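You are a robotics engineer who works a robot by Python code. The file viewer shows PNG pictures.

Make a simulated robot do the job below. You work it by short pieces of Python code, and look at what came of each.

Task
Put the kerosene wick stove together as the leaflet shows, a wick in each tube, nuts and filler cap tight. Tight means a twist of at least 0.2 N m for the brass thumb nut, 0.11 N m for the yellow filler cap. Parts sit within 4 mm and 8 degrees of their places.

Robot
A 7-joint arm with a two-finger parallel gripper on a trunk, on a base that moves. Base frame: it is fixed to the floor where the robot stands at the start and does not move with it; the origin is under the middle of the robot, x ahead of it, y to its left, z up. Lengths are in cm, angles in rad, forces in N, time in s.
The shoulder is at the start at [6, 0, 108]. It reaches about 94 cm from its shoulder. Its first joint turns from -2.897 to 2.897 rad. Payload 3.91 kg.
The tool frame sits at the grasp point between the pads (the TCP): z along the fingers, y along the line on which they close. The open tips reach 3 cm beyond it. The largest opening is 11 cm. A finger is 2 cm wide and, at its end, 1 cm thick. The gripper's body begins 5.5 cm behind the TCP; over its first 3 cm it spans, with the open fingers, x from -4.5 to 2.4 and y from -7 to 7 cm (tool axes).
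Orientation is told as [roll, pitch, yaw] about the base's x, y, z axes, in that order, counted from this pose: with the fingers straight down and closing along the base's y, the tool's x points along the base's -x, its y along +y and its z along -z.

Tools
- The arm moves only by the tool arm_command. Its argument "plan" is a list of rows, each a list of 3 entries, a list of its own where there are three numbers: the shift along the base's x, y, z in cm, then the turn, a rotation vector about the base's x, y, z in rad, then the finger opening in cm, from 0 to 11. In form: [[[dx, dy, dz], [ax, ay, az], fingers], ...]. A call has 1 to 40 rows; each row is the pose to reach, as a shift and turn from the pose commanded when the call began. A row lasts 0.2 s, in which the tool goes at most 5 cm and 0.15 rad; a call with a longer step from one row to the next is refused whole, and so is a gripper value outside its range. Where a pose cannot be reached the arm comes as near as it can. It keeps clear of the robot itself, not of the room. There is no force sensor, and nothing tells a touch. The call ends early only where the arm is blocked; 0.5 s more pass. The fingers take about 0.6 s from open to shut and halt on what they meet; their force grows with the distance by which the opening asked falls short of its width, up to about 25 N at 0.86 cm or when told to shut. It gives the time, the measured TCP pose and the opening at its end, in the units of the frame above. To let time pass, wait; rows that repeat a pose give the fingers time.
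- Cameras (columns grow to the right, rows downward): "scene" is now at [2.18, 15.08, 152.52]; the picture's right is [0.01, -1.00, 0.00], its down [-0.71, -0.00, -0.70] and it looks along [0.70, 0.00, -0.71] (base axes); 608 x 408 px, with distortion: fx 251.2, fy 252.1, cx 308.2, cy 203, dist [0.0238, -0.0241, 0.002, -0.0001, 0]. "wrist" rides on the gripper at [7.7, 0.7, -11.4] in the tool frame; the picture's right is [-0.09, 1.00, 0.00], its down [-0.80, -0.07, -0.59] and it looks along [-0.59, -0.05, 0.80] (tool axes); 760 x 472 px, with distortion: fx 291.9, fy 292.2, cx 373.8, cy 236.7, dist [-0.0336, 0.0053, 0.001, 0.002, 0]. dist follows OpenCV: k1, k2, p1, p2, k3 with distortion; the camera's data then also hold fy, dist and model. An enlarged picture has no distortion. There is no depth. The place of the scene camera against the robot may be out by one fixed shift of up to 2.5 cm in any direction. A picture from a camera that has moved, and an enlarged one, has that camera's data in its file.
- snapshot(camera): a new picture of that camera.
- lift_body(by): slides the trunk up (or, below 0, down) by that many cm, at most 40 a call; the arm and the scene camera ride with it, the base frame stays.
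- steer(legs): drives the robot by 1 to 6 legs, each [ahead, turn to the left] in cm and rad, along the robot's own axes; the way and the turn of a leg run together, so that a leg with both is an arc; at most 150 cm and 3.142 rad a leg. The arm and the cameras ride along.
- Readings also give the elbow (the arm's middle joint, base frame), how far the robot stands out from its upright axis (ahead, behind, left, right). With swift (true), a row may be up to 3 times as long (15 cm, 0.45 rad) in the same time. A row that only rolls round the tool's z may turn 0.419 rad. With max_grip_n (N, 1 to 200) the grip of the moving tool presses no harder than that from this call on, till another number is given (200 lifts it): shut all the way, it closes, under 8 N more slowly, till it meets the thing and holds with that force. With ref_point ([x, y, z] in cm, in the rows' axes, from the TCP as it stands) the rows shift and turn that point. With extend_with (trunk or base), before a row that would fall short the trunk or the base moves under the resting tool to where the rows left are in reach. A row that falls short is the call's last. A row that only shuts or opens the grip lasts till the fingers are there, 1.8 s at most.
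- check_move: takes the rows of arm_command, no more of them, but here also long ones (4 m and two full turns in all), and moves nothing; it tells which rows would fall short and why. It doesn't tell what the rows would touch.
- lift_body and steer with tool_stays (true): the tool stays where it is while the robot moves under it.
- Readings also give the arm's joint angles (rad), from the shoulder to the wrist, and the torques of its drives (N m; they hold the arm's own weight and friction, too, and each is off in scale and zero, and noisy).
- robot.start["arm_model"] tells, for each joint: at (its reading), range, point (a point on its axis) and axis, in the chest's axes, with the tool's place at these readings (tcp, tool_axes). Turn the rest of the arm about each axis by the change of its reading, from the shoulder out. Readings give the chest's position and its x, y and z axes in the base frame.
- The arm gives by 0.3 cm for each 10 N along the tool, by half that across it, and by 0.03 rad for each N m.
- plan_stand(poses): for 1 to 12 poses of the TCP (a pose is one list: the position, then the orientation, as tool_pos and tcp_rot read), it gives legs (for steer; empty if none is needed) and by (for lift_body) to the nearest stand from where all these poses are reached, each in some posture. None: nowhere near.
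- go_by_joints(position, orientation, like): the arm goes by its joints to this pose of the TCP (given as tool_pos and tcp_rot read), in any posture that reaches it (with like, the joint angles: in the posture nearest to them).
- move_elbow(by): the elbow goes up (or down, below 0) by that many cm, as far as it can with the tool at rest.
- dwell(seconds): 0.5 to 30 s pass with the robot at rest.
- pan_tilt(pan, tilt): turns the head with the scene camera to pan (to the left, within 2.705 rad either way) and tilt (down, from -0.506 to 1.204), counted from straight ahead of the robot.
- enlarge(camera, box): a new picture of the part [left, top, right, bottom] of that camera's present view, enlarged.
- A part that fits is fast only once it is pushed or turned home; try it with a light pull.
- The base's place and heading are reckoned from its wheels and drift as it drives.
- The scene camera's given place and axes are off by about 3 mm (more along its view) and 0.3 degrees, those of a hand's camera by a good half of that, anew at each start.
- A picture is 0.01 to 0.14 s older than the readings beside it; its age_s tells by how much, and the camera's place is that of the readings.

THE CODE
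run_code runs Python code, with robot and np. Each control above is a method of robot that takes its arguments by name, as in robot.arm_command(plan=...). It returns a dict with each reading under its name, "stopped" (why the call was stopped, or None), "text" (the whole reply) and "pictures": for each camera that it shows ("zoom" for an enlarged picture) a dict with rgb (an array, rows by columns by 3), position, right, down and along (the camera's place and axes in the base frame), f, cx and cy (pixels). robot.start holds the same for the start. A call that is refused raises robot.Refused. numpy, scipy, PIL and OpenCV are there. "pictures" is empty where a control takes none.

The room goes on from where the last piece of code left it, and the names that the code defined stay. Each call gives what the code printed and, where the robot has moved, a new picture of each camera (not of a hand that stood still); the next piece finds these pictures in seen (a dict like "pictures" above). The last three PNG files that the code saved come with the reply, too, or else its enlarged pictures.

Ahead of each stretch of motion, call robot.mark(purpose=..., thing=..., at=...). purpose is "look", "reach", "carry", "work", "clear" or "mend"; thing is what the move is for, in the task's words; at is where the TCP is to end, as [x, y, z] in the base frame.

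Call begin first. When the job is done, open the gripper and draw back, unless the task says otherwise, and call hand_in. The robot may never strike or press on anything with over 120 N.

Request:
begin()

```text
The code runs in /workdir/runs/start0.
clock: 0.0
tool_pos: [41.1, 3.4, 116.47]
tcp_rot: [0.001, -0.002, -0.001]
finger_gap: 11.03
joint angles: [-0.131, -0.066, -0.033, 2.011, -0.002, 1.199, 0.099]
joint torques: [0.15, -6.57, 0.22, -5.35, -0.07, 0.03, 0.03]
elbow: [7.2, 0.1, 146.16]
trunk travel left (down, up): [-52.5, 8.5]
robot x, y, heading: [0.32, 0.2, 0.004]
stands out: [45.5, 25.0, 25.8, 25.8]
chest position: [-0.07, -0.1, 108.01]
chest axes: [[1.0, 0.0, 0.0], [0.0, 1.0, -0.0001], [0.0, 0.0001, 1.0]]
head pan, tilt: [0.007, 0.796]
at 0 s; pictures: scene, wrist
```

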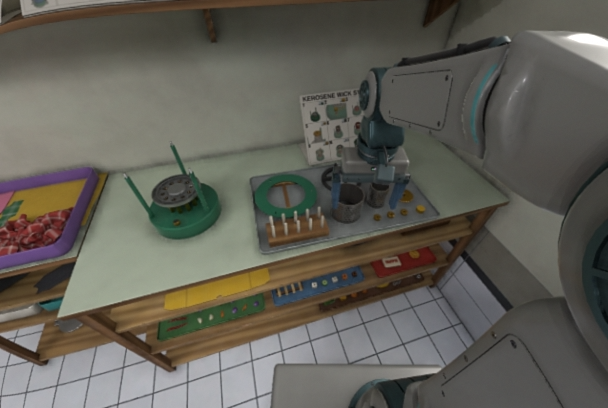

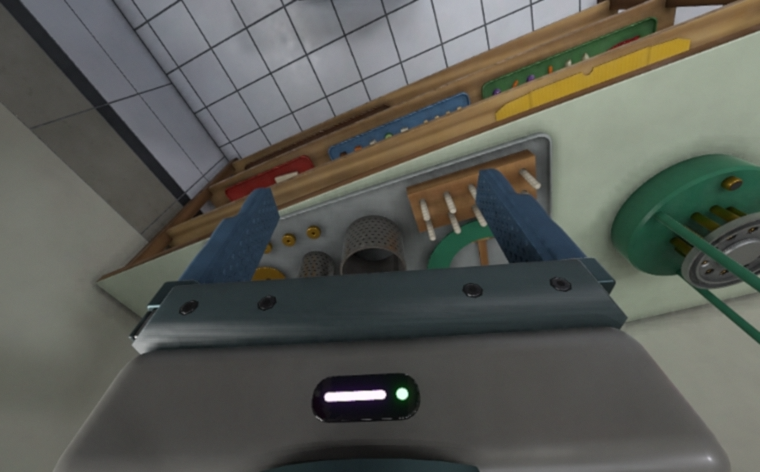

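```python
import json
print({k:(v if k!='pictures' else list(v.keys())) for k,v in robot.start.items()})
from PIL import Image
def save(p,name): Image.fromarray(np.asarray(p['rgb']).astype(np.uint8)).save(name)
r=robot.enlarge(camera='scene',box=[285,80,395,175]); save(r['pictures']['zoom'],'a.png')
r=robot.enlarge(camera='scene',box=[110,135,240,245]); save(r['pictures']['zoom'],'b.png')
r=robot.enlarge(camera='scene',box=[245,150,445,260]); save(r['pictures']['zoom'],'c.png')
print({k:v for k,v in r['pictures']['zoom'].items() if k!='rgb'}, r['pictures']['zoom']['rgb'].shape)
```

```text
{'stopped': None, 'text': 'clock: 0.0\ntool_pos: [41.1, 3.4, 116.47]\ntcp_rot: [0.001, -0.002, -0.001]\nfinger_gap: 11.03\njoint angles: [-0.131, -0.066, -0.033, 2.011, -0.002, 1.199, 0.099]\njoint torques: [0.15, -6.57, 0.22, -5.35, -0.07, 0.03, 0.03]\nelbow: [7.2, 0.1, 146.16]\ntrunk travel left (down, up): [-52.5, 8.5]\nrobot x, y, heading: [0.32, 0.2, 0.004]\nstands out: [45.5, 25.0, 25.8, 25.8]\nchest position: [-0.07, -0.1, 108.01]\nchest axes: [[1.0, 0.0, 0.0], [0.0, 1.0, -0.0001], [0.0, 0.0001, 1.0]]\nhead pan, tilt: [0.007, 0.796]', 'clock': 0.0, 'tool_pos': [41.1, 3.4, 116.47], 'tcp_rot': [0.001, -0.002, -0.001], 'finger_gap': 11.03, 'joint angles': [-0.131, -0.066, -0.033, 2.011, -0.002, 1.199, 0.099], 'joint torques': [0.15, -6.57, 0.22, -5.35, -0.07, 0.03, 0.03], 'elbow': [7.2, 0.1, 146.16], 'trunk travel left (down, up)': [-52.5, 8.5], 'robot x, y, heading': [0.32, 0.2, 0.004], 'stands out': [45.5, 25.0, 25.8, 25.8], 'chest position': [-0.07, -0.1, 108.01], 'chest axes': [[1.0, 0.0, 0.0], [0.0, 1.0, -0.0001], [0.0, 0.0001, 1.0]], 'head pan, tilt': [0.007, 0.796], 'pictures': ['scene', 'wrist'], 'arm_model': {'at': [-0.13003, -0.0672, -0.03229, 2.00975, -0.00244, 1.19887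, 0.09879], 'range': [[-2.86234, 2.86234], [-1.46608, 2.05949], [-2.56563, 2.56563], [0.03491, 2.56563], [-2.86234, 2.86234], [-2.00713, 2.00713], [-3.00197, 3.00197]], 'point': [[6.0, -0.01, -15.99], [6.0, -0.01, 0.01], [5.24, -0.11, 11.38], [7.22, 0.02, 38.17], [18.97, 1.18, 37.63], [41.04, 3.36, 28.98], [41.04, 3.36, 21.98]], 'axis': [[0.0, 0.0001, -1.0], [-0.1297, 0.9916, 0.0001], [-0.0666, -0.0088, 0.9977], [-0.0977, 0.9952, 0.0022], [0.9271, 0.0918, -0.3633], [-0.0985, 0.9951, 0.0], [0.0, 0.0, -1.0]], 'slides': [False, False, False, False, False, False, False], 'tcp': [41.04, 3.36, 8.48], 'tool_axes': [[-1.0, 0.0, 0.0], [0.0, 1.0, 0.0], [0.0, 0.0, -1.0]]}}
{'position': array([  2.18,  15.08, 152.52]), 'right': array([ 6.5e-03, -1.0e+00,  1.0e-04]), 'down': array([-0.7145, -0.0047, -0.6996]), 'along': array([ 0.6996,  0.0045, -0.7145]), 'f': 766.3, 'cx': 192.5, 'cy': 198.9, 'age_s': 0.043} (410, 608, 3)
at 0 s; pictures: a.png, b.png, c.png
```

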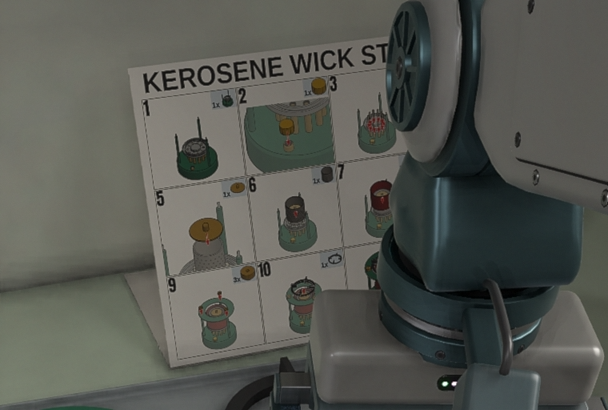

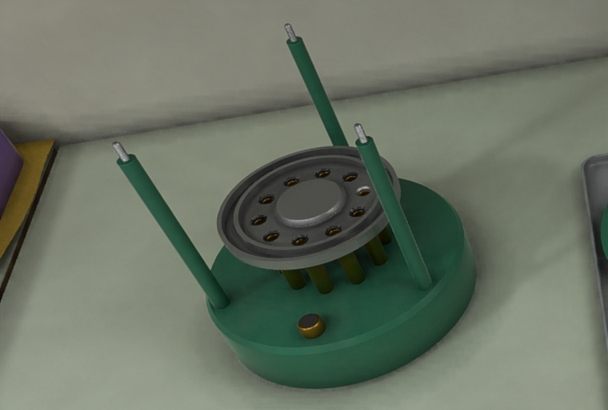

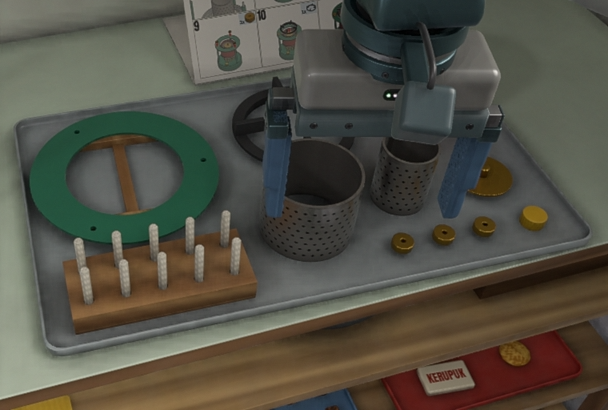

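```python
def zoom(cam,box,name=None):
    r=robot.enlarge(camera=cam,box=list(box)); p=r['pictures']['zoom']
    if name: save(p,name)
    return p
p=zoom('scene',[300,90,368,135],'a.png');print(p['rgb'].shape,p['f'])
p=zoom('scene',[302,122,370,168],'b.png')
print({k:v for k,v in robot.start['pictures']['scene'].items() if k!='rgb'})
print({k:v for k,v in robot.start['pictures']['wrist'].items() if k!='rgb'})
p=zoom('wrist',[240,130,560,290],'c.png');print(p['rgb'].shape,p['f'])
```

```text
(410, 608, 3) 2250.9
{'position': array([  2.18,  15.08, 152.52]), 'right': array([ 6.5e-03, -1.0e+00,  1.0e-04]), 'down': array([-0.7145, -0.0047, -0.6996]), 'along': array([ 0.6996,  0.0045, -0.7145]), 'f': 251.2, 'cx': 308.2, 'cy': 203.0, 'fy': 252.1, 'dist': array([ 0.0238, -0.0241,  0.002 , -0.0001,  0.    ]), 'model': 'radial', 'age_s': 0.043}
{'position': array([ 33.46,   4.25, 127.98]), 'right': array([ 8.830e-02,  9.961e-01, -9.000e-04]), 'down': array([ 0.8006, -0.0705,  0.5951]), 'along': array([ 0.5927, -0.0532, -0.8037]), 'f': 291.9, 'cx': 373.8, 'cy': 236.7, 'fy': 292.2, 'dist': array([-0.0336,  0.0053,  0.001 ,  0.002 ,  0.    ]), 'model': 'radial', 'age_s': 0.022}
(473, 760, 3) 683.3
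at 0 s; pictures: a.png, b.png, c.png
```

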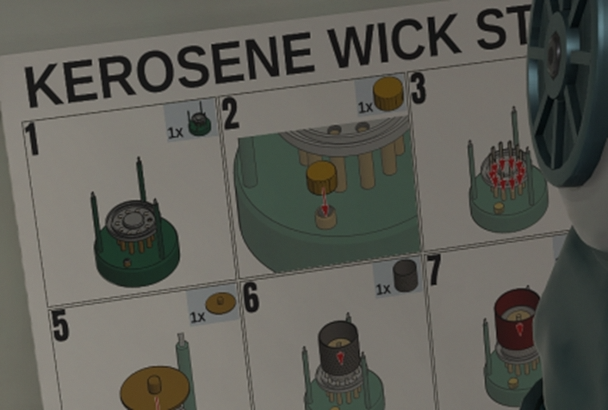

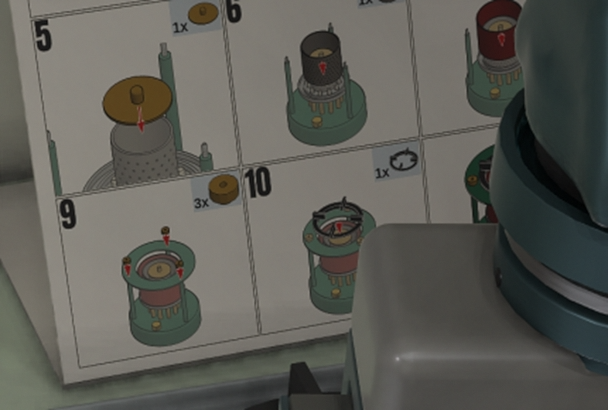

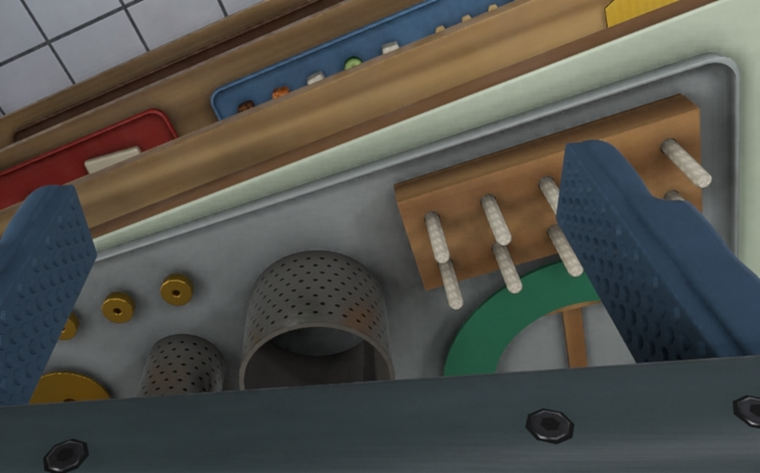

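```python
import cv2, pickle
from scipy.spatial.transform import Rotation as Rot
from scipy.optimize import least_squares
np.set_printoptions(precision=3,suppress=True,linewidth=160)
def KD(p):
    K=np.array([[p['f'],0,p['cx']],[0,p.get('fy',p['f']),p['cy']],[0,0,1.]])
    D=np.array(p.get('dist',[0,0,0,0,0]),float)
    return K,D
def Rc(p): return np.array([p['right'],p['down'],p['along']],float).T
def ray(p,u,v):
    K,D=KD(p); x=cv2.undistortPoints(np.array([[[u,v]]],float),K,D)[0,0]
    d=Rc(p)@np.array([x[0],x[1],1.]); return np.array(p['position'],float),d/np.linalg.norm(d)
def onz(p,u,v,z):
    o,d=ray(p,u,v); return o+d*(z-o[2])/d[2]
def proj(p,X):
    X=np.atleast_2d(np.array(X,float)); K,D=KD(p)
    Xc=(X-np.array(p['position']))@Rc(p)
    return cv2.projectPoints(Xc,np.zeros(3),np.zeros(3),K,D)[0][:,0]
def tri(obs):
    A=np.zeros((3,3));b=np.zeros(3);rs=[]
    for p,u,v in obs:
        o,d=ray(p,u,v);M=np.eye(3)-np.outer(d,d);A+=M;b+=M@o;rs.append((o,M))
    X=np.linalg.solve(A,b); return X,[float(np.linalg.norm(M@(X-o))) for o,M in rs]
S0=robot.start['pictures']['scene'];W0=robot.start['pictures']['wrist']
zs=zoom('scene',[245,150,445,260]); zw=zoom('wrist',[240,130,560,290]); zb=zoom('scene',[110,135,240,245])
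print(tri([(zs,402.5,240),(zw,176.5,291)]))
print(tri([(zs,443.5,233),(zw,118,309)]))
print(tri([(zs,237,240),(zw,441,257)]))
print(tri([(zs,226,213),(zw,455,303)]))
print(tri([(zs,84,269),(zw,705,182)]))
zw2=zoom('wrist',[590,130,760,350],'a.png')
print(zw2['rgb'].shape)
for uv in [(58,316),(508,202),(108,175),(430,135)]:
    print(uv,[onz(S0,*uv,z) for z in (85,90)])
```

```text
(array([ 69.274, -12.192,  76.429]), [0.02637888603241336, 0.026378886032411848])
(array([ 71.855, -18.635,  75.018]), [0.10439792348204749, 0.10439792348203775])
(array([60.834, 10.516, 86.246]), [0.3213002000851023, 0.321300200085111])
(array([64.932, 11.651, 86.449]), [0.3097525117144859, 0.30975251171445756])
(array([55.795, 27.516, 87.142]), [0.37158346898230993, 0.3715834689823131])
(473, 760, 3)
(58, 316) [array([26.698, 80.935, 85.   ]), array([24.882, 76.058, 90.   ])]
(508, 202) [array([ 69.478, -59.655,  85.   ]), array([ 64.495, -54.121,  90.   ])]
(108, 175) [array([84.336, 99.74 , 85.   ]), array([78.252, 93.471, 90.   ])]
(430, 135) [array([117.078, -46.181,  85.   ]), array([108.569, -41.644,  90.   ])]
at 0 s; pictures: a.png
```

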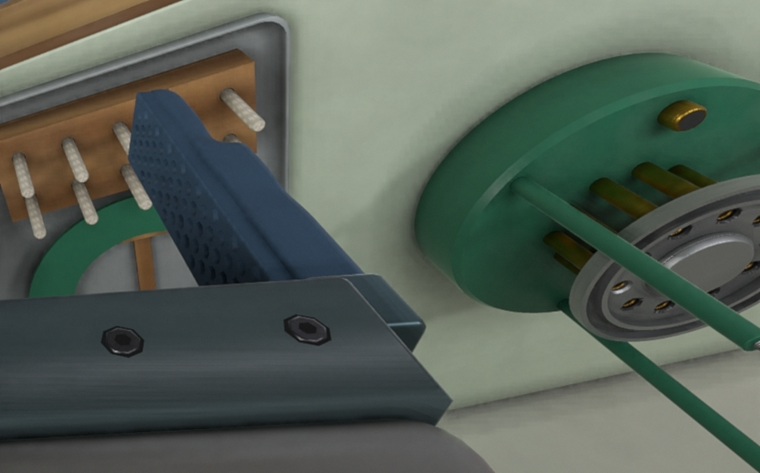

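```python
p=zoom('scene',[148,168,208,212],'a.png')
p=zoom('scene',[262,198,336,252],'b.png')
p=zoom('scene',[325,160,435,235],'c.png')
for n,uv,z in [('stove',(186,208),83),('cap',(421,209),79),('nut1',(377,217),78),('wick',(298,224),84),('ring',(286,194),80),('cylB',(347,212),78),('cylS',(376,200),78),('disc',(405,196),78),('trivet',(338,177),78),('edgeL',(58,316),77),('edgeR',(508,202),77),('backL',(108,175),77),('backR',(430,135),77),('leaflet',(310,166),77)]:
    print(n,onz(S0,*uv,z))
print('base front', onz(S0,276,366,30), onz(S0,440,366,30))
```

```text
stove [67.369 61.746 83.   ]
cap [ 71.182 -29.486  79.   ]
nut1 [ 67.67 -11.55  78.  ]
wick [58.918 19.043 84.   ]
ring [78.383 24.865 80.   ]
cylB [70.224 -0.04  78.   ]
cylS [ 77.11  -12.884  78.   ]
disc [ 79.618 -25.634  78.   ]
trivet [91.988  1.897 78.   ]
edgeL [29.603 88.738 77.   ]
edgeR [ 77.452 -68.51   77.   ]
backL [ 94.07  109.771  77.   ]
backR [130.691 -53.439  77.   ]
leaflet [101.496  14.836  77.   ]
base front [27.604 28.63  30.   ] [ 28.045 -39.658  30.   ]
at 0 s; pictures: a.png, b.png, c.png
```

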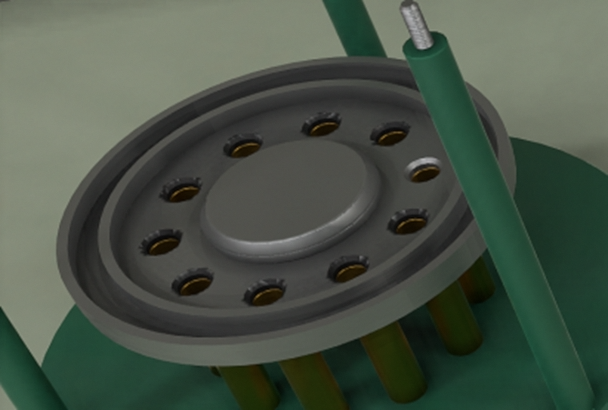

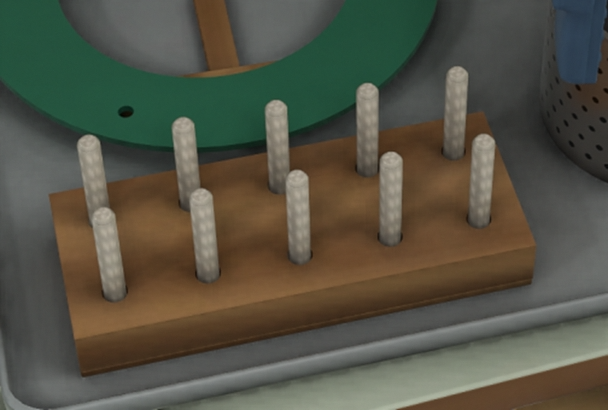

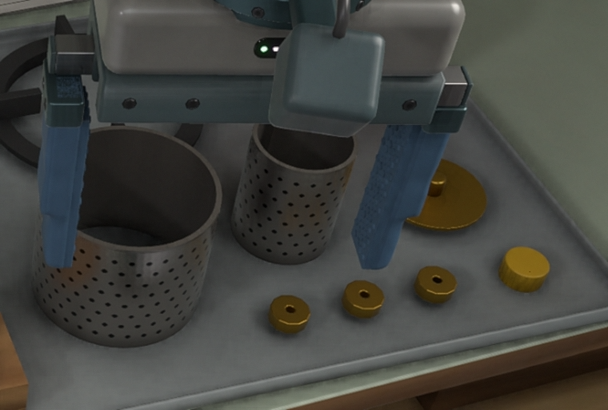

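```python
print('neck',tri([(zb,310,321),(zw2,686,118)]))
print('tray corner',tri([(zs,49,351),(zw,735,62)]))
print('block corner',tri([(zs,256,284),(zw,395,185)]), tri([(zs,73,318),(zw,699,108)]))
print('post foot',tri([(zb,422,282),(zw2,522,186)]))
tcp=np.array([41.1,3.4,116.47])
z=zoom('scene',[325,160,435,235])
for s in (1,-1):
    print(proj(z,[tcp+[dx,s*dy,-3] for dx in (-1,1) for dy in (5.5,6.5)]))
r=robot.plan_stand(poses=[[67,62,90,0,0,0],[71,-29,79,0,0,0],[59,19,85,0,0,0],[92,2,80,0,0,0],[78,68,100,0,0,0]])
print(r['text'])
```

```text
neck (array([59.243, 61.564, 85.14 ]), [0.17890260036256278, 0.17890260036258243])
tray corner (array([50.859, 31.951, 78.764]), [0.5757786830336706, 0.575778683033663])
block corner (array([57.332,  7.965, 82.016]), [0.12534534068323952, 0.12534534068325348]) (array([53.195, 29.044, 81.432]), [0.2712014701774543, 0.2712014701774453])
post foot (array([65.232, 53.028, 84.216]), [0.25225896204542775, 0.2522589620454295])
[[ 74.435 241.339]
 [ 49.132 241.219]
 [ 70.682 205.942]
 [ 46.015 205.829]]
[[353.04  242.653]
 [378.393 242.773]
 [342.292 207.193]
 [367.008 207.306]]
legs: None
by: None
at 0 s; pictures: scene, wrist, 015_zoom.png
```

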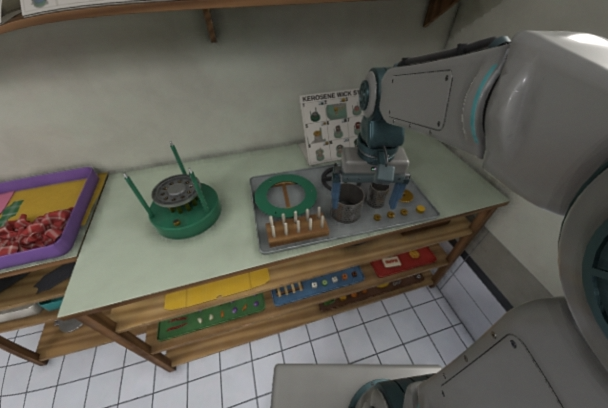

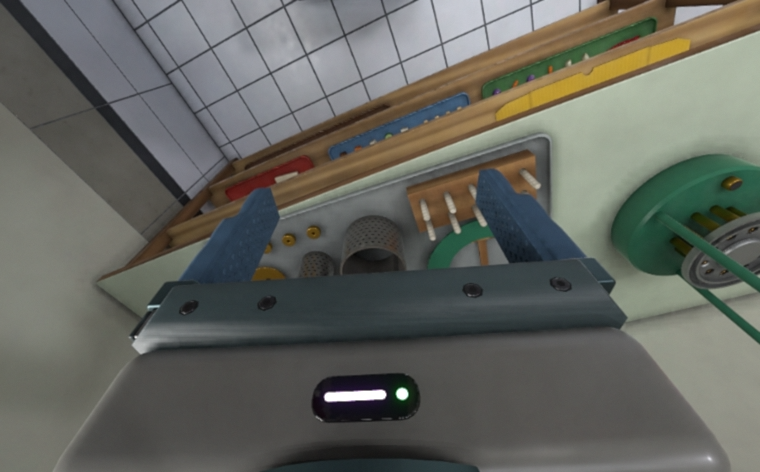

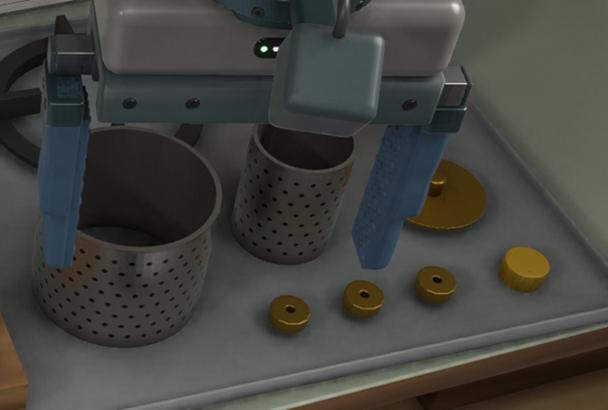

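```python
def sh(p,s):
    q=dict(p); q['position']=np.array(p['position'],float)+np.array(s); return q
pairs=[((zs,402.5,240),(zw,176.5,291)),((zs,443.5,233),(zw,118,309)),((zs,237,240),(zw,441,257)),((zs,226,213),(zw,455,303)),((zs,84,269),(zw,705,182)),
((zb,310,321),(zw2,686,118)),((zs,256,284),(zw,395,185)),((zs,73,318),(zw,699,108)),((S0,508,202),(W0,97,281))]
tips=[((-0.9,5.515,-3),(71,266)),((-0.9,6.5,-3),(47,266)),((-0.9,-5.515,-3),(362,268)),((-0.9,-6.5,-3),(388,268))]
def res(s):
    e=[]
    for a,b in pairs: e+= [tri([(sh(a[0],s),a[1],a[2]),b])[1][0]*5]
    for d,uv in tips: e+=list((proj(sh(z,s),tcp+d)[0]-uv)/3)
    return e
o=least_squares(res,[2,0,-1]);print(o.x,o.fun); SH=o.x
for a,b in pairs: print(tri([(sh(a[0],SH),a[1],a[2]),b]))
S=sh(S0,SH)
for zt in (76,77,78):
    a=onz(S,58,316,zt);b=onz(S,508,202,zt);c=onz(W0,97,281,zt);d=onz(W0,755,32,zt)
    print(zt,a,b,c,d, np.degrees(np.arctan2(b[0]-a[0],a[1]-b[1])),np.degrees(np.arctan2(c[0]-d[0],d[1]-c[1])))
```

```text
[ 2.221 -0.351 -0.847] [ 0.521  0.545  0.262  0.38   0.105  1.02   2.145  0.542  1.    -0.026 -0.063 -0.665 -0.104 -0.186 -0.265 -0.196 -0.223]
(array([63.887, -9.585, 84.199]), [0.10414061891895837, 0.10414061891897462])
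(array([ 65.72 , -14.959,  83.472]), [0.10905763539164426, 0.10905763539164616])
(array([58.996, 10.254, 89.557]), [0.05235603065663455, 0.05235603065664086])
(array([63.054, 11.332, 89.452]), [0.07593258760293385, 0.0759325876029357])
(array([54.711, 26.294, 89.798]), [0.021060959085239986, 0.02106095908523175])
(array([58.111, 58.592, 87.695]), [0.20401128332490673, 0.20401128332490087])
(array([55.393,  7.884, 86.172]), [0.42905459552589387, 0.4290545955258935])
(array([52.189, 27.681, 84.555]), [0.10845528507429848, 0.10845528507430649])
(array([ 73.247, -61.631,  82.875]), [0.19999449991424778, 0.1999944999142402])
76 [31.879 88.535 76.   ] [ 79.825 -69.031  76.   ] [ 79.609 -71.98   76.   ] [38.607 60.996 76.   ] 16.924516547081183 17.136596444041064
77 [31.516 87.56  77.   ] [ 78.828 -67.924  77.   ] [ 78.721 -70.513  77.   ] [38.508 59.905 77.   ] 16.92451654708118 17.136596444041064
78 [31.153 86.585 78.   ] [ 77.831 -66.817  78.   ] [ 77.833 -69.047  78.   ] [38.409 58.813 78.   ] 16.924516547081176 17.136596444041057
at 0 s; pictures: none, as the robot has not moved
```

```python
th=np.radians(17);nv=np.array([np.cos(th),np.sin(th),0]);lv=np.array([-np.sin(th),np.cos(th),0])
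def T(X): return np.array([X@nv,X@lv,X[2]])
ZT=82.3
for n,uv,zz in [('stove',(186,205),87),('cap',(421,209),84),('nut1',(377,217),84),('wick',(298,222),87),('ring',(286,194),85),('cylB',(347,214),82.7),('cylS',(376,201),82.7),('disc',(405,196),83),('trivet',(345,177),83),('red?',(385,170),83),('edgeL',(58,316),ZT),('edgeR',(508,202),ZT),('backL',(108,175),ZT),('backR',(430,135),ZT),('leaflet',(310,166),ZT)]:
    print(n,onz(S,*uv,zz),T(onz(S,*uv,zz)))
print(T(onz(W0,97,281,ZT)),T(onz(W0,755,32,ZT)))
# posts: foot on tank top, tips
zbS=sh(zb,SH)
for f,t in [((422,282),(360,126)),((219,302),(116,144))]:
    F=onz(zbS,*f,86.7)
    hs=np.arange(90,115,0.05); e=[np.linalg.norm(proj(zbS,[F[0],F[1],h])[0]-t) for h in hs]
    print(F,T(F),hs[np.argmin(e)],min(e))
print(T(onz(zbS,289,25,104.5)))
p=zoom('scene',[50,240,450,408],'a.png')
p=zoom('wrist',[90,0,760,290],'b.png')
```

```text
stove [66.503 58.648 87.   ] [80.744 36.642 87.   ]
cap [ 67.914 -26.293  84.   ] [ 57.26 -45.    84.  ]
nut1 [63.873 -9.455 84.   ] [ 58.318 -27.716  84.   ]
wick [58.817 18.499 87.   ] [61.655  0.495 87.   ]
ring [74.46  23.725 85.   ] [78.143  0.918 85.   ]
cylB [66.386  0.836 82.7  ] [ 63.73 -18.61  82.7 ]
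cylS [ 73.207 -11.054  82.7  ] [ 66.776 -31.974  82.7  ]
disc [ 75.762 -22.791  83.   ] [ 65.789 -43.946  83.   ]
trivet [87.181 -0.397 83.   ] [ 83.256 -25.869  83.   ]
red? [ 92.059 -18.356  83.   ] [ 82.67  -44.469  83.   ]
edgeL [29.591 82.391 82.3  ] [52.387 70.139 82.3  ]
edgeR [ 73.545 -62.057  82.3  ] [ 52.188 -80.848  82.3  ]
backL [ 88.811 101.712  82.3  ] [114.668  71.302  82.3  ]
backR [122.451 -48.213  82.3  ] [103.005 -81.907  82.3  ]
leaflet [95.632 14.504 82.3  ] [ 95.694 -14.09   82.3  ]
[ 52.438 -81.639  82.3  ] [52.146 40.649 82.3  ]
[64.06  50.678 86.7  ] [76.078 29.735 86.7  ] 104.94999999999915 3.8792890538949805
[61.436 68.661 86.7  ] [78.826 47.698 86.7  ] 105.19999999999914 2.017812730235493
[ 94.56   36.329 104.5  ]
at 0 s; pictures: a.png, b.png
```

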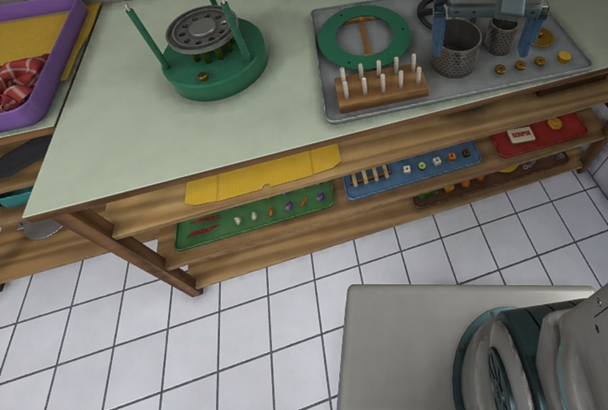

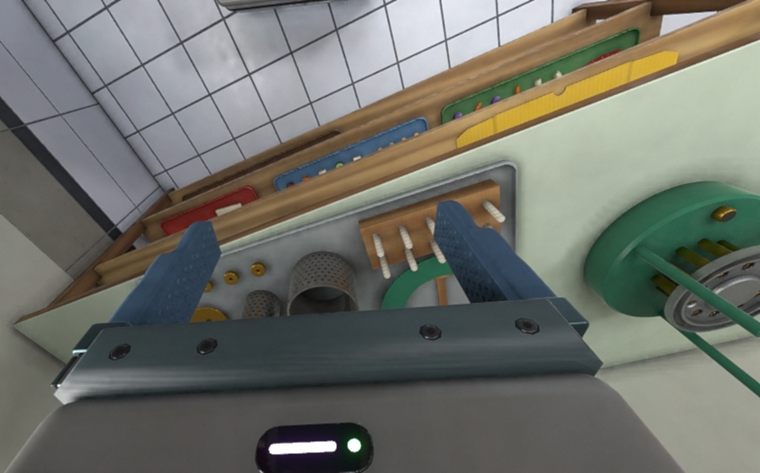

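```python
from scipy.optimize import fsolve
goal=23.3*nv+9*lv
def drive(x,y,h,legs,N=50):
    out=[]
    for s,a in legs:
        for i in range(N):
            h+=a/N/2;x+=s/N*np.cos(h);y+=s/N*np.sin(h);h+=a/N/2;out.append((x,y,h))
    return np.array(out)
def legs_of(v): return [[3.0,v[0]],[v[1],th-0.004-v[0]]]
v=fsolve(lambda v:drive(.32,.2,.004,legs_of(v))[-1,:2]-goal[:2],[1,24]);L=legs_of(v);print(L)
P=drive(.32,.2,.004,L)
print(max((np.array([x,y,0])@nv+25*np.cos(h-th)+25.8*abs(np.sin(h-th))) for x,y,h in P))
robot.mark(purpose='reach',thing='yellow filler cap',at=[67.9,-26.3,86.5])
r=robot.steer(legs=[[float(a),float(b)] for a,b in L]);print(r['text'])
```

```text
[[3.0, np.float64(1.0670990337745898)], [np.float64(22.32332436594617), np.float64(-0.7743930609355538)]]
48.300000000000054
clock: 5.2
tool_pos: [58.31, 29.53, 116.47]
tcp_rot: [0.0, -0.001, 0.286]
finger_gap: 11.03
joint angles: [-0.129, -0.066, -0.033, 2.011, -0.002, 1.197, 0.098]
joint torques: [0.14, -6.77, 0.23, -5.19, -0.16, -0.04, 0.08]
elbow: [27.02, 16.7, 146.32]
trunk travel left (down, up): [-52.5, 8.5]
robot x, y, heading: [19.86, 15.01, 0.288]
stands out: [45.5, 25.5, 25.8, 25.8]
chest position: [19.8, 14.71, 107.86]
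chest axes: [[0.9592, 0.2828, 0.0001], [-0.2828, 0.9592, -0.0001], [-0.0001, 0.0001, 1.0]]
head pan, tilt: [0.007, 0.796]
at 5 s; pictures: scene, wrist
```

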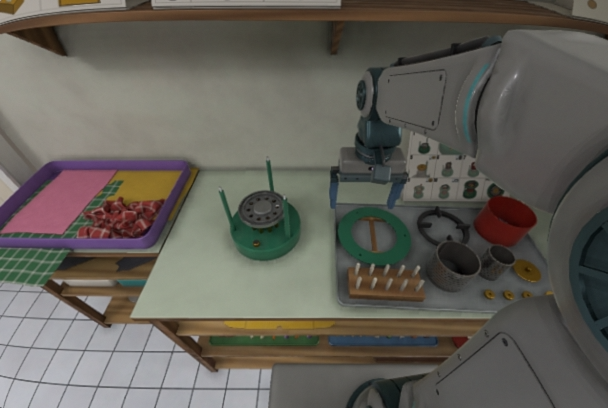

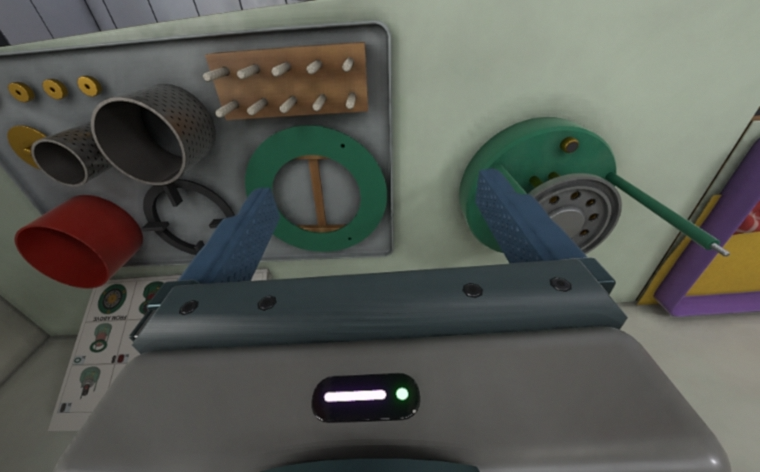

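```python
S1=seen['scene'];W1=seen['wrist'];R1=r
p=zoom('scene',[400,135,510,210],'a.png')
p=zoom('wrist',[45,265,195,435]); Image.fromarray(np.asarray(p['rgb'])[::-1,::-1].astype(np.uint8)).save('b.png')
p=zoom('scene',[455,165,505,205],'c.png')
```

```text
at 5 s; pictures: a.png, b.png, c.png
```

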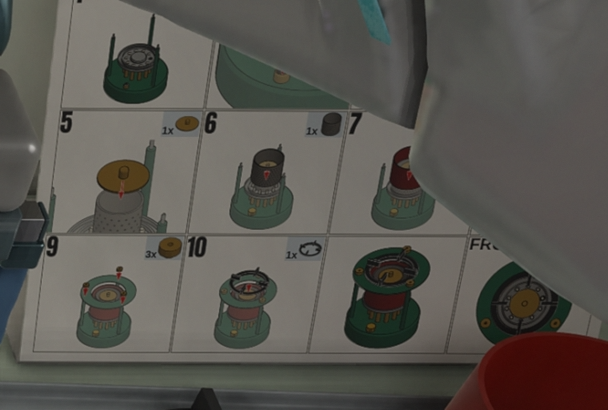

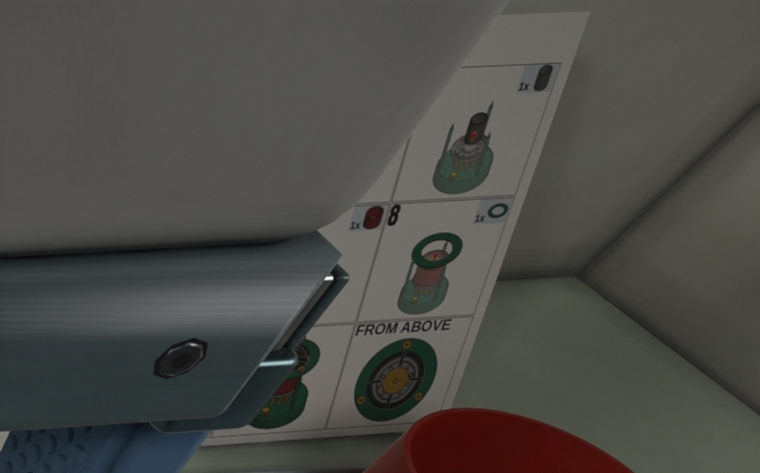

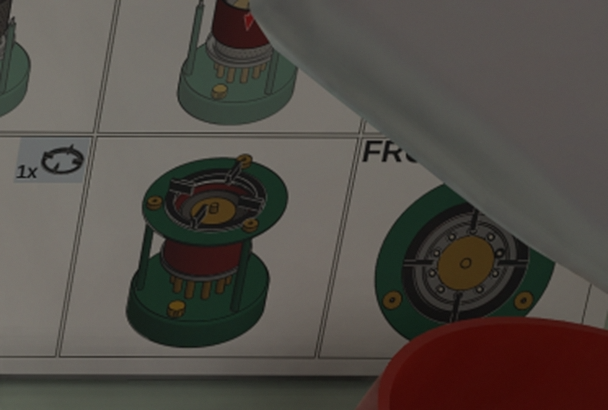

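```python
s1a=zoom('scene',[190,150,340,265],'a.png')
w1a=zoom('wrist',[455,100,745,280],'b.png')
w1b=zoom('wrist',[515,160,635,250],'c.png')
```

```text
at 5 s; pictures: a.png, b.png, c.png
```

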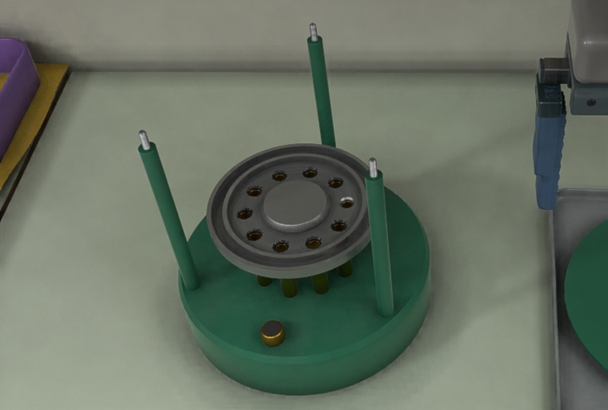

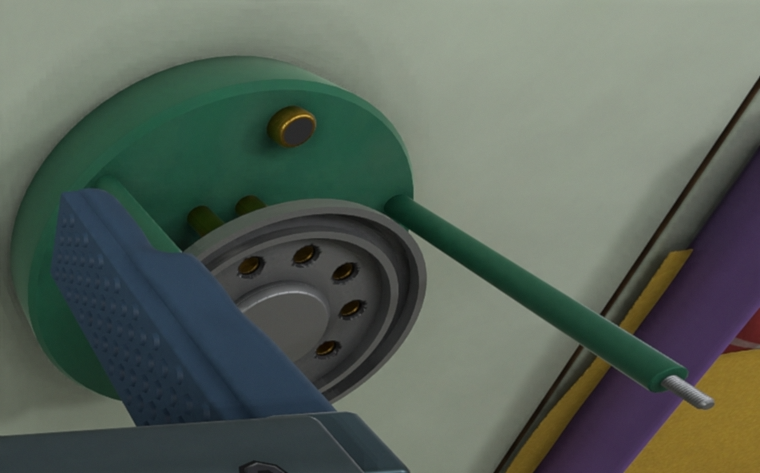

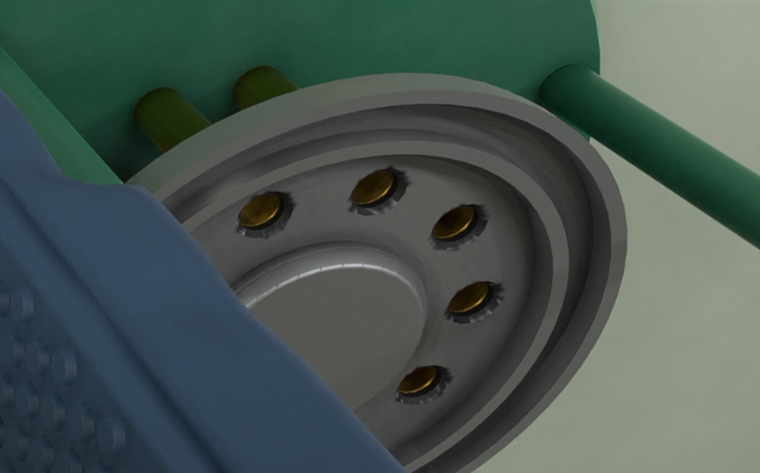

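```python
s1b=zoom('scene',[420,190,560,315],'a.png')
w1c=zoom('wrist',[0,50,230,200],'b.png')
w1d=zoom('wrist',[190,25,390,135],'c.png')
```

```text
at 5 s; pictures: a.png, b.png, c.png
```

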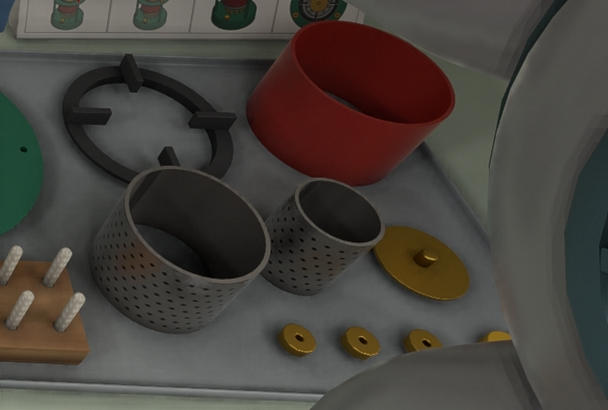

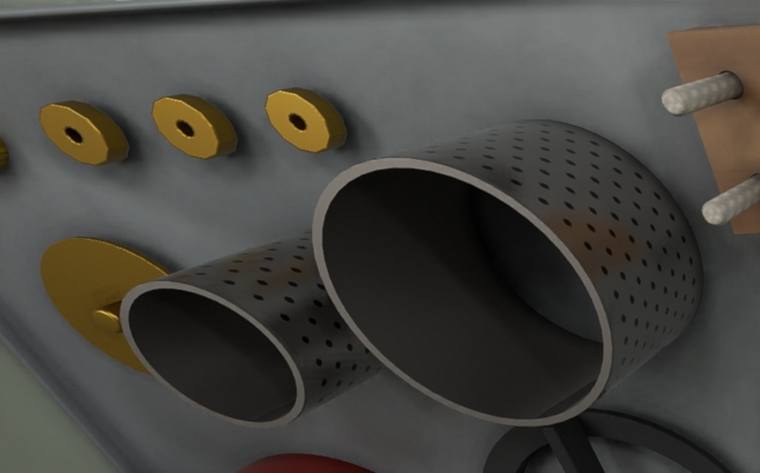

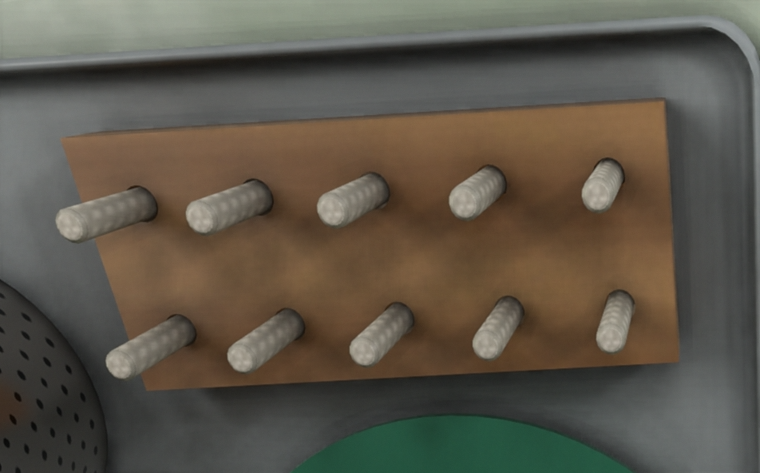

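```python
s1c=zoom('scene',[338,252,432,312],'a.png')
s1d=zoom('scene',[328,195,430,275],'b.png')
w1e=zoom('wrist',[130,115,400,270],'c.png')
```

```text
at 5 s; pictures: a.png, b.png, c.png
```

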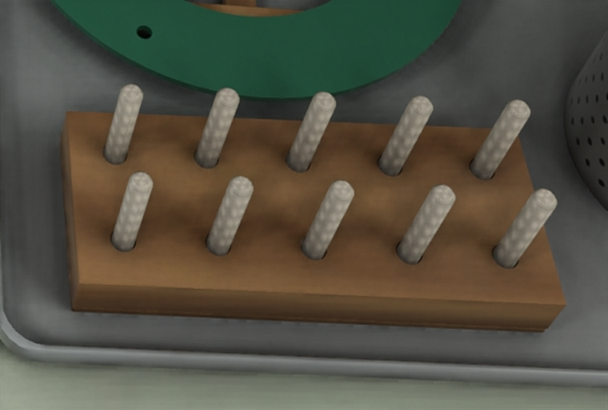

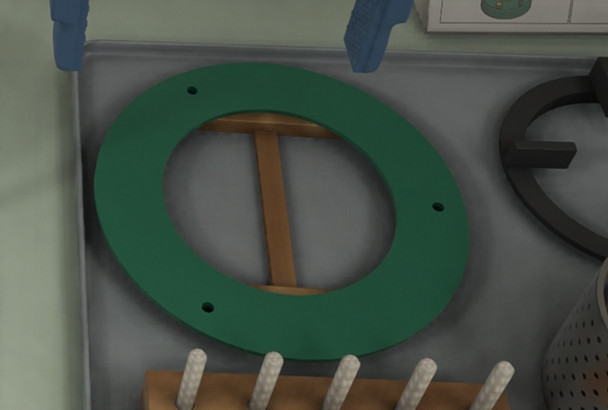

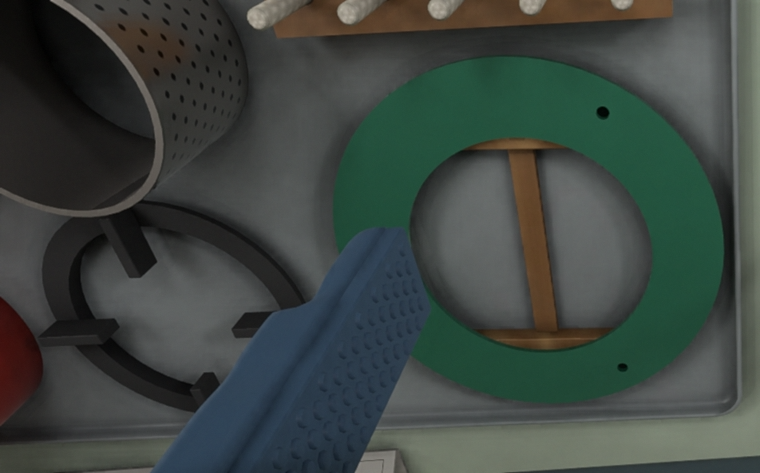

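```python
def Rt(rpy): return Rot.from_euler('xyz',rpy).as_matrix()@np.diag([-1.,1,-1])
def adj(p,s,w):
    q=dict(p); q['position']=np.array(p['position'],float)+np.array(s)
    M=Rot.from_rotvec(w).as_matrix()
    for k in('right','down','along'): q[k]=M@np.array(p[k],float)
    return q
H=0.288; Rh=Rot.from_euler('z',H).as_matrix()
pr={}
for i,(a,b) in enumerate(zip([(140,184),(240,188),(341,192),(442,197),(545,201),(131,95),(227,99),(324,103),(420,107),(518,111)],
   [(597,197),(464,205),(331,211),(201,219),(70,224),(611,337),(487,344),(364,351),(242,357),(120,364)])): pr['w%d'%i]=((s1c,*a),(w1d,*b))
pr['rh0']=((s1d,208,307),(w1e,602,112));pr['rh1']=((s1d,192,90),(w1e,622,367))
pr['n0']=((s1b,298,338),(w1c,297,122));pr['n1']=((s1b,362,340),(w1c,185,128));pr['n2']=((s1b,425,343),(w1c,73,135))
pr['neck']=((s1a,272,328),(w1a,297,130));pr['postL']=((s1a,142,134),(w1a,706,402))
pr['b0']=((s1c,67,112),(w1d,679,361));pr['b1']=((s1c,78,283),(w1d,665,99));pr['b2']=((s1c,565,305),(w1d,62,139))
pr['knob']=((s1b,431,254),(w1c,106,321))
for i,(a,b) in enumerate(zip([(313,243),(281,246),(255,235),(245,213),(254,191)],[(266,213),(379,190),(460,226),(475,301),(425,383)])): pr['h%d'%i]=((s1a,*a),(w1b,*b))
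tcp1=np.array(R1['tool_pos']);
tips1=[((-0.9,5.515,-3),(79,70)),((-0.9,6.5,-3),(57,70)),((-0.9,-5.515,-3),(353,72)),((-0.9,-6.5,-3),(376,72))]
def res(v):
    s=Rh@v[:3];w=Rh@v[3:6];e=[]
    for k,(a,b) in pr.items(): e+= [tri([(adj(a[0],s,w),a[1],a[2]),b])[1][0]/0.05]
    for d,uv in tips1: e+=list((proj(adj(s1d,s,w),tcp1+Rh@d)[0]-uv)/3)
    for d,uv in tips: e+=list((proj(adj(z,v[:3],v[3:6]),tcp+d)[0]-uv)/3)
    return np.r_[e,v[3:6]/0.005]
o=least_squares(res,[2.2,-.3,-.8,0,0,0]);print(o.x,o.fun); SC=o.x
def sc(p): return adj(p,Rh@SC[:3],Rh@SC[3:6])
P1={}
for k,(a,b) in pr.items():
    X,e=tri([(sc(a[0]),a[1],a[2]),b]);P1[k]=X;print(k,X,round(e[0],3))
```

```text
[ 1.965  0.109 -0.368 -0.011  0.004 -0.005] [ 0.463  0.937  1.299  1.219  0.627  0.085  0.337  0.251  0.562  0.487  0.339  0.386  0.691  0.5    0.231  0.806  1.235  0.743  0.235  0.087  1.523  0.286
  0.047  0.623  0.256  0.25   2.519  0.52   1.821  0.456  0.96   0.561  1.297  0.624 -1.881 -0.26  -2.413 -0.335 -3.484 -0.089 -3.645 -0.015 -2.222  0.706
 -0.989]
w0 [55.541 25.786 88.853] 0.023
w1 [56.588 21.706 88.851] 0.047
w2 [57.555 17.633 89.01 ] 0.065
w3 [58.609 13.548 88.931] 0.061
w4 [59.544  9.499 89.124] 0.031
w5 [59.462 26.825 89.139] 0.004
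w6 [60.516 22.763 89.096] 0.017
w7 [61.567 18.684 89.073] 0.013
w8 [62.558 14.654 89.129] 0.028
w9 [63.617 10.551 89.107] 0.024
rh0 [66.955 26.384 83.142] 0.017
rh1 [83.902 30.15  84.1  ] 0.019
n0 [ 65.433 -11.226  82.509] 0.035
n1 [ 66.782 -16.542  82.571] 0.025
n2 [ 68.148 -21.888  82.546] 0.012
neck [58.846 58.066 87.938] 0.04
postL [ 62.032  67.866 105.266] 0.062
b0 [60.919 29.307 84.054] 0.037
b1 [52.799 27.337 84.181] 0.012
b2 [58.076  7.033 83.843] 0.004
knob [ 77.735 -24.599  83.07 ] 0.076
h0 [65.089 56.36  92.893] 0.014
h1 [63.841 58.781 93.034] 0.002
h2 [64.339 61.469 93.075] 0.031
h3 [66.385 63.396 93.102] 0.013
h4 [69.189 63.874 93.003] 0.012
at 5 s; pictures: none, as the robot has not moved
```

```python
from PIL import ImageDraw
def circ(c,r,n=90):
    a=np.linspace(0,2*np.pi,n); return np.array([c[0]+r*np.cos(a),c[1]+r*np.sin(a),np.full(n,c[2])]).T
def over(p,curves,name,pts=(),scale=1):
    im=Image.fromarray(np.asarray(p['rgb']).astype(np.uint8))
    if scale!=1: im=im.resize((int(im.width*scale),int(im.height*scale)),Image.BICUBIC)
    d=ImageDraw.Draw(im)
    for c in curves:
        uv=(proj(p,c)+.5)*scale-.5; d.line([tuple(x) for x in uv],fill=(255,0,255),width=1)
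    for X in pts:
        u,v=(proj(p,X)[0]+.5)*scale-.5; d.line([u-4,v,u+4,v],fill=(0,255,255)); d.line([u,v-4,u,v+4],fill=(0,255,255))
    im.save(name)
def fitcirc(obs,x0,fixz=None):
    def f(v):
        zz=v[3] if fixz is None else fixz
        return [np.linalg.norm(onz(p,u,w,zz)[:2]-v[:2])-v[2] for p,pts in obs for u,w in pts]
    o=least_squares(f,x0); return o.x,np.abs(o.fun).max()
hs=zoom('scene',[322,130,420,215],'a.png')
s1e=zoom('scene',[230,182,298,236],'b.png')
wf=zoom('wrist',[150,160,330,300],'c.png')
```

```text
at 5 s; pictures: a.png, b.png, c.png
```

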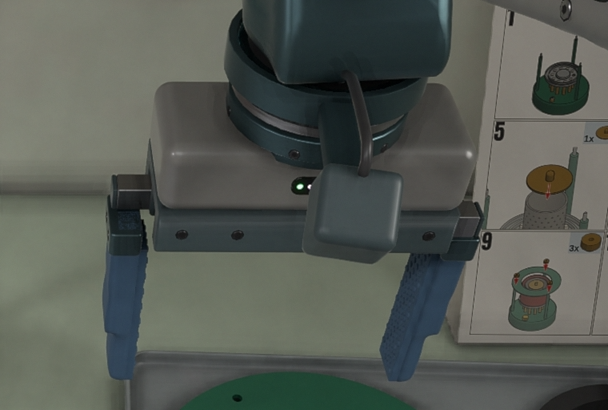

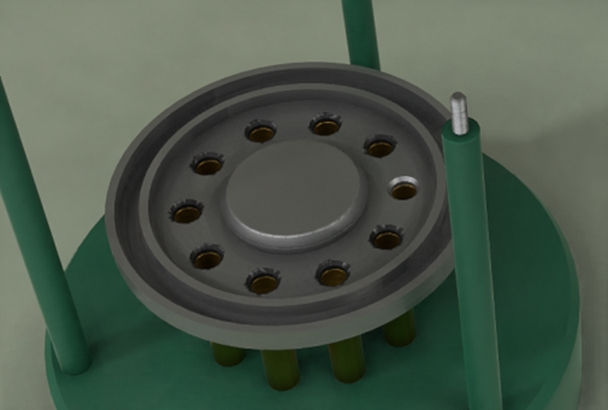

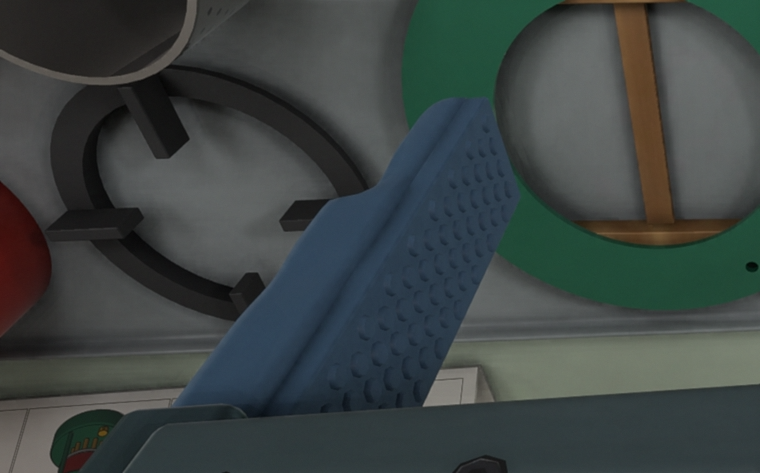

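```python
def pose(r): return np.array(r['tool_pos'],float),Rt(r['tcp_rot'])
def intool(p,r,u,v,axis,val):
    t,R=pose(r);o,d=ray(p,u,v);o=R.T@(o-t);d=R.T@d; return o+d*(val-o[axis])/d[axis]
print('inner face');
for uv in [(489,100),(519,191),(515,212),(424,405),(470,125),(320,385),(305,412)]: print(uv,intool(wf,R1,*uv,1,-5.515))
print('outer')
for uv in [(445,100),(425,112),(385,175),(370,190),(330,200),(290,250),(265,290),(175,402)]: print(uv,intool(wf,R1,*uv,0,1.0))
print('scene')
for uv,x in [((160,207),2.4),((155,160),2.4),((473,160),2.4),((452,252),2.4),((157,251),2.4),((110,253),1),((110,180),1),((478,260),1),((110,378),1),((132,378),1),((389,381),1),((411,381),1),((305,255),9),((395,262),9),((316,172),9),((402,177),9)]: print(uv,intool(sc(hs),R1,*uv,0,x))
rimS=[(105,208),(150,122),(220,78),(310,62),(400,79),(440,262),(380,311),(290,327),(200,316),(135,277)]
rimW=[(140,212),(250,132),(330,101),(430,88),(530,113),(600,177),(617,250),(592,335),(520,413),(440,465)]
print(fitcirc([(sc(s1e),rimS),(w1b,rimW)],[68,59,7.5,94]))
holes=[(333,273),(263,281),(207,257),(186,211),(207,164),(261,130),(325,125),(380,145),(403,187),(387,236)]
print(fitcirc([(sc(s1e),holes),(w1b,[(266,213),(379,190),(460,226),(475,301),(425,383)])],[68,59,4.4,93]))
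```

```text
inner face
(489, 100) [ 0.742 -5.515  2.92 ]
(519, 191) [-1.042 -5.515  2.92 ]
(515, 212) [-1.199 -5.515  2.486]
(424, 405) [-1.224 -5.515 -2.186]
(470, 125) [ 0.804 -5.515  1.942]
(320, 385) [ 0.631 -5.515 -3.729]
(305, 412) [ 0.612 -5.515 -4.125]
outer
(445, 100) [ 1.    -6.038  2.503]
(425, 112) [ 1.    -6.236  2.124]
(385, 175) [ 1.    -6.149  0.209]
(370, 190) [ 1.    -6.214 -0.18 ]
(330, 200) [ 1.    -6.703 -0.369]
(290, 250) [ 1.    -6.723 -1.539]
(265, 290) [ 1.    -6.644 -2.372]
(175, 402) [ 1.    -6.692 -4.26 ]
scene
(160, 207) [ 2.4    5.83  -7.827]
(155, 160) [ 2.4    6.226 -9.926]
(473, 160) [  2.4    -4.892 -10.07 ]
(452, 252) [ 2.4   -5.339 -5.816]
(157, 251) [ 2.4    5.721 -5.719]
(110, 253) [ 1.     7.298 -4.372]
(110, 180) [ 1.     7.568 -7.944]
(478, 260) [ 1.    -7.171 -4.2  ]
(110, 378) [1.    6.757 2.795]
(132, 378) [1.    5.804 2.782]
(389, 381) [ 1.    -5.359  2.82 ]
(411, 381) [ 1.    -6.313  2.807]
(305, 255) [  9.      2.377 -11.364]
(395, 262) [  9.     -0.425 -11.118]
(316, 172) [  9.      2.662 -14.504]
(402, 177) [  9.      0.166 -14.358]
(array([68.638, 59.478,  7.683, 93.355]), np.float64(0.7210864651215285))
(array([68.394, 59.387,  4.558, 92.997]), np.float64(0.05588330225237392))
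at 5 s; pictures: none, as the robot has not moved
```

```python
rimS=[(105,208),(150,122),(220,78),(310,62),(400,79),(380,305),(290,327),(200,316),(135,277)]
rimW=[(140,212),(250,132),(330,101),(430,88),(530,113),(600,177),(617,250),(592,335),(520,413),(440,465)]
for zz in (93.4,93.7,94,94.3):
  print(fitcirc([(sc(s1e),rimS)],[68,59,7.5],zz),fitcirc([(w1b,rimW)],[68,59,7.5],zz))
C=np.array([68.39,59.39])
cs=[circ([*C,93.8],7.4),circ([*C,93.8],6.0),circ([*C,93.8],2.8),circ([*C,86.3],11.5)]
over(sc(s1e),cs,'a.png',scale=1.5);over(w1b,cs,'b.png',scale=1.3);over(w1a,cs,'c.png',scale=1.3)
```

```text
(array([68.756, 59.597,  7.701]), np.float64(0.07287724242232407)) (array([68.028, 59.555,  7.307]), np.float64(0.24703155688707668))
(array([68.505, 59.448,  7.662]), np.float64(0.07250511576519969)) (array([67.879, 59.283,  7.244]), np.float64(0.244886542984319))
(array([68.254, 59.299,  7.622]), np.float64(0.07213298908466115)) (array([67.73, 59.01,  7.18]), np.float64(0.24274156970756788))
(array([68.003, 59.15 ,  7.583]), np.float64(0.07176086298875983)) (array([67.581, 58.737,  7.117]), np.float64(0.24059657875739138))
at 5 s; pictures: a.png, b.png, c.png
```

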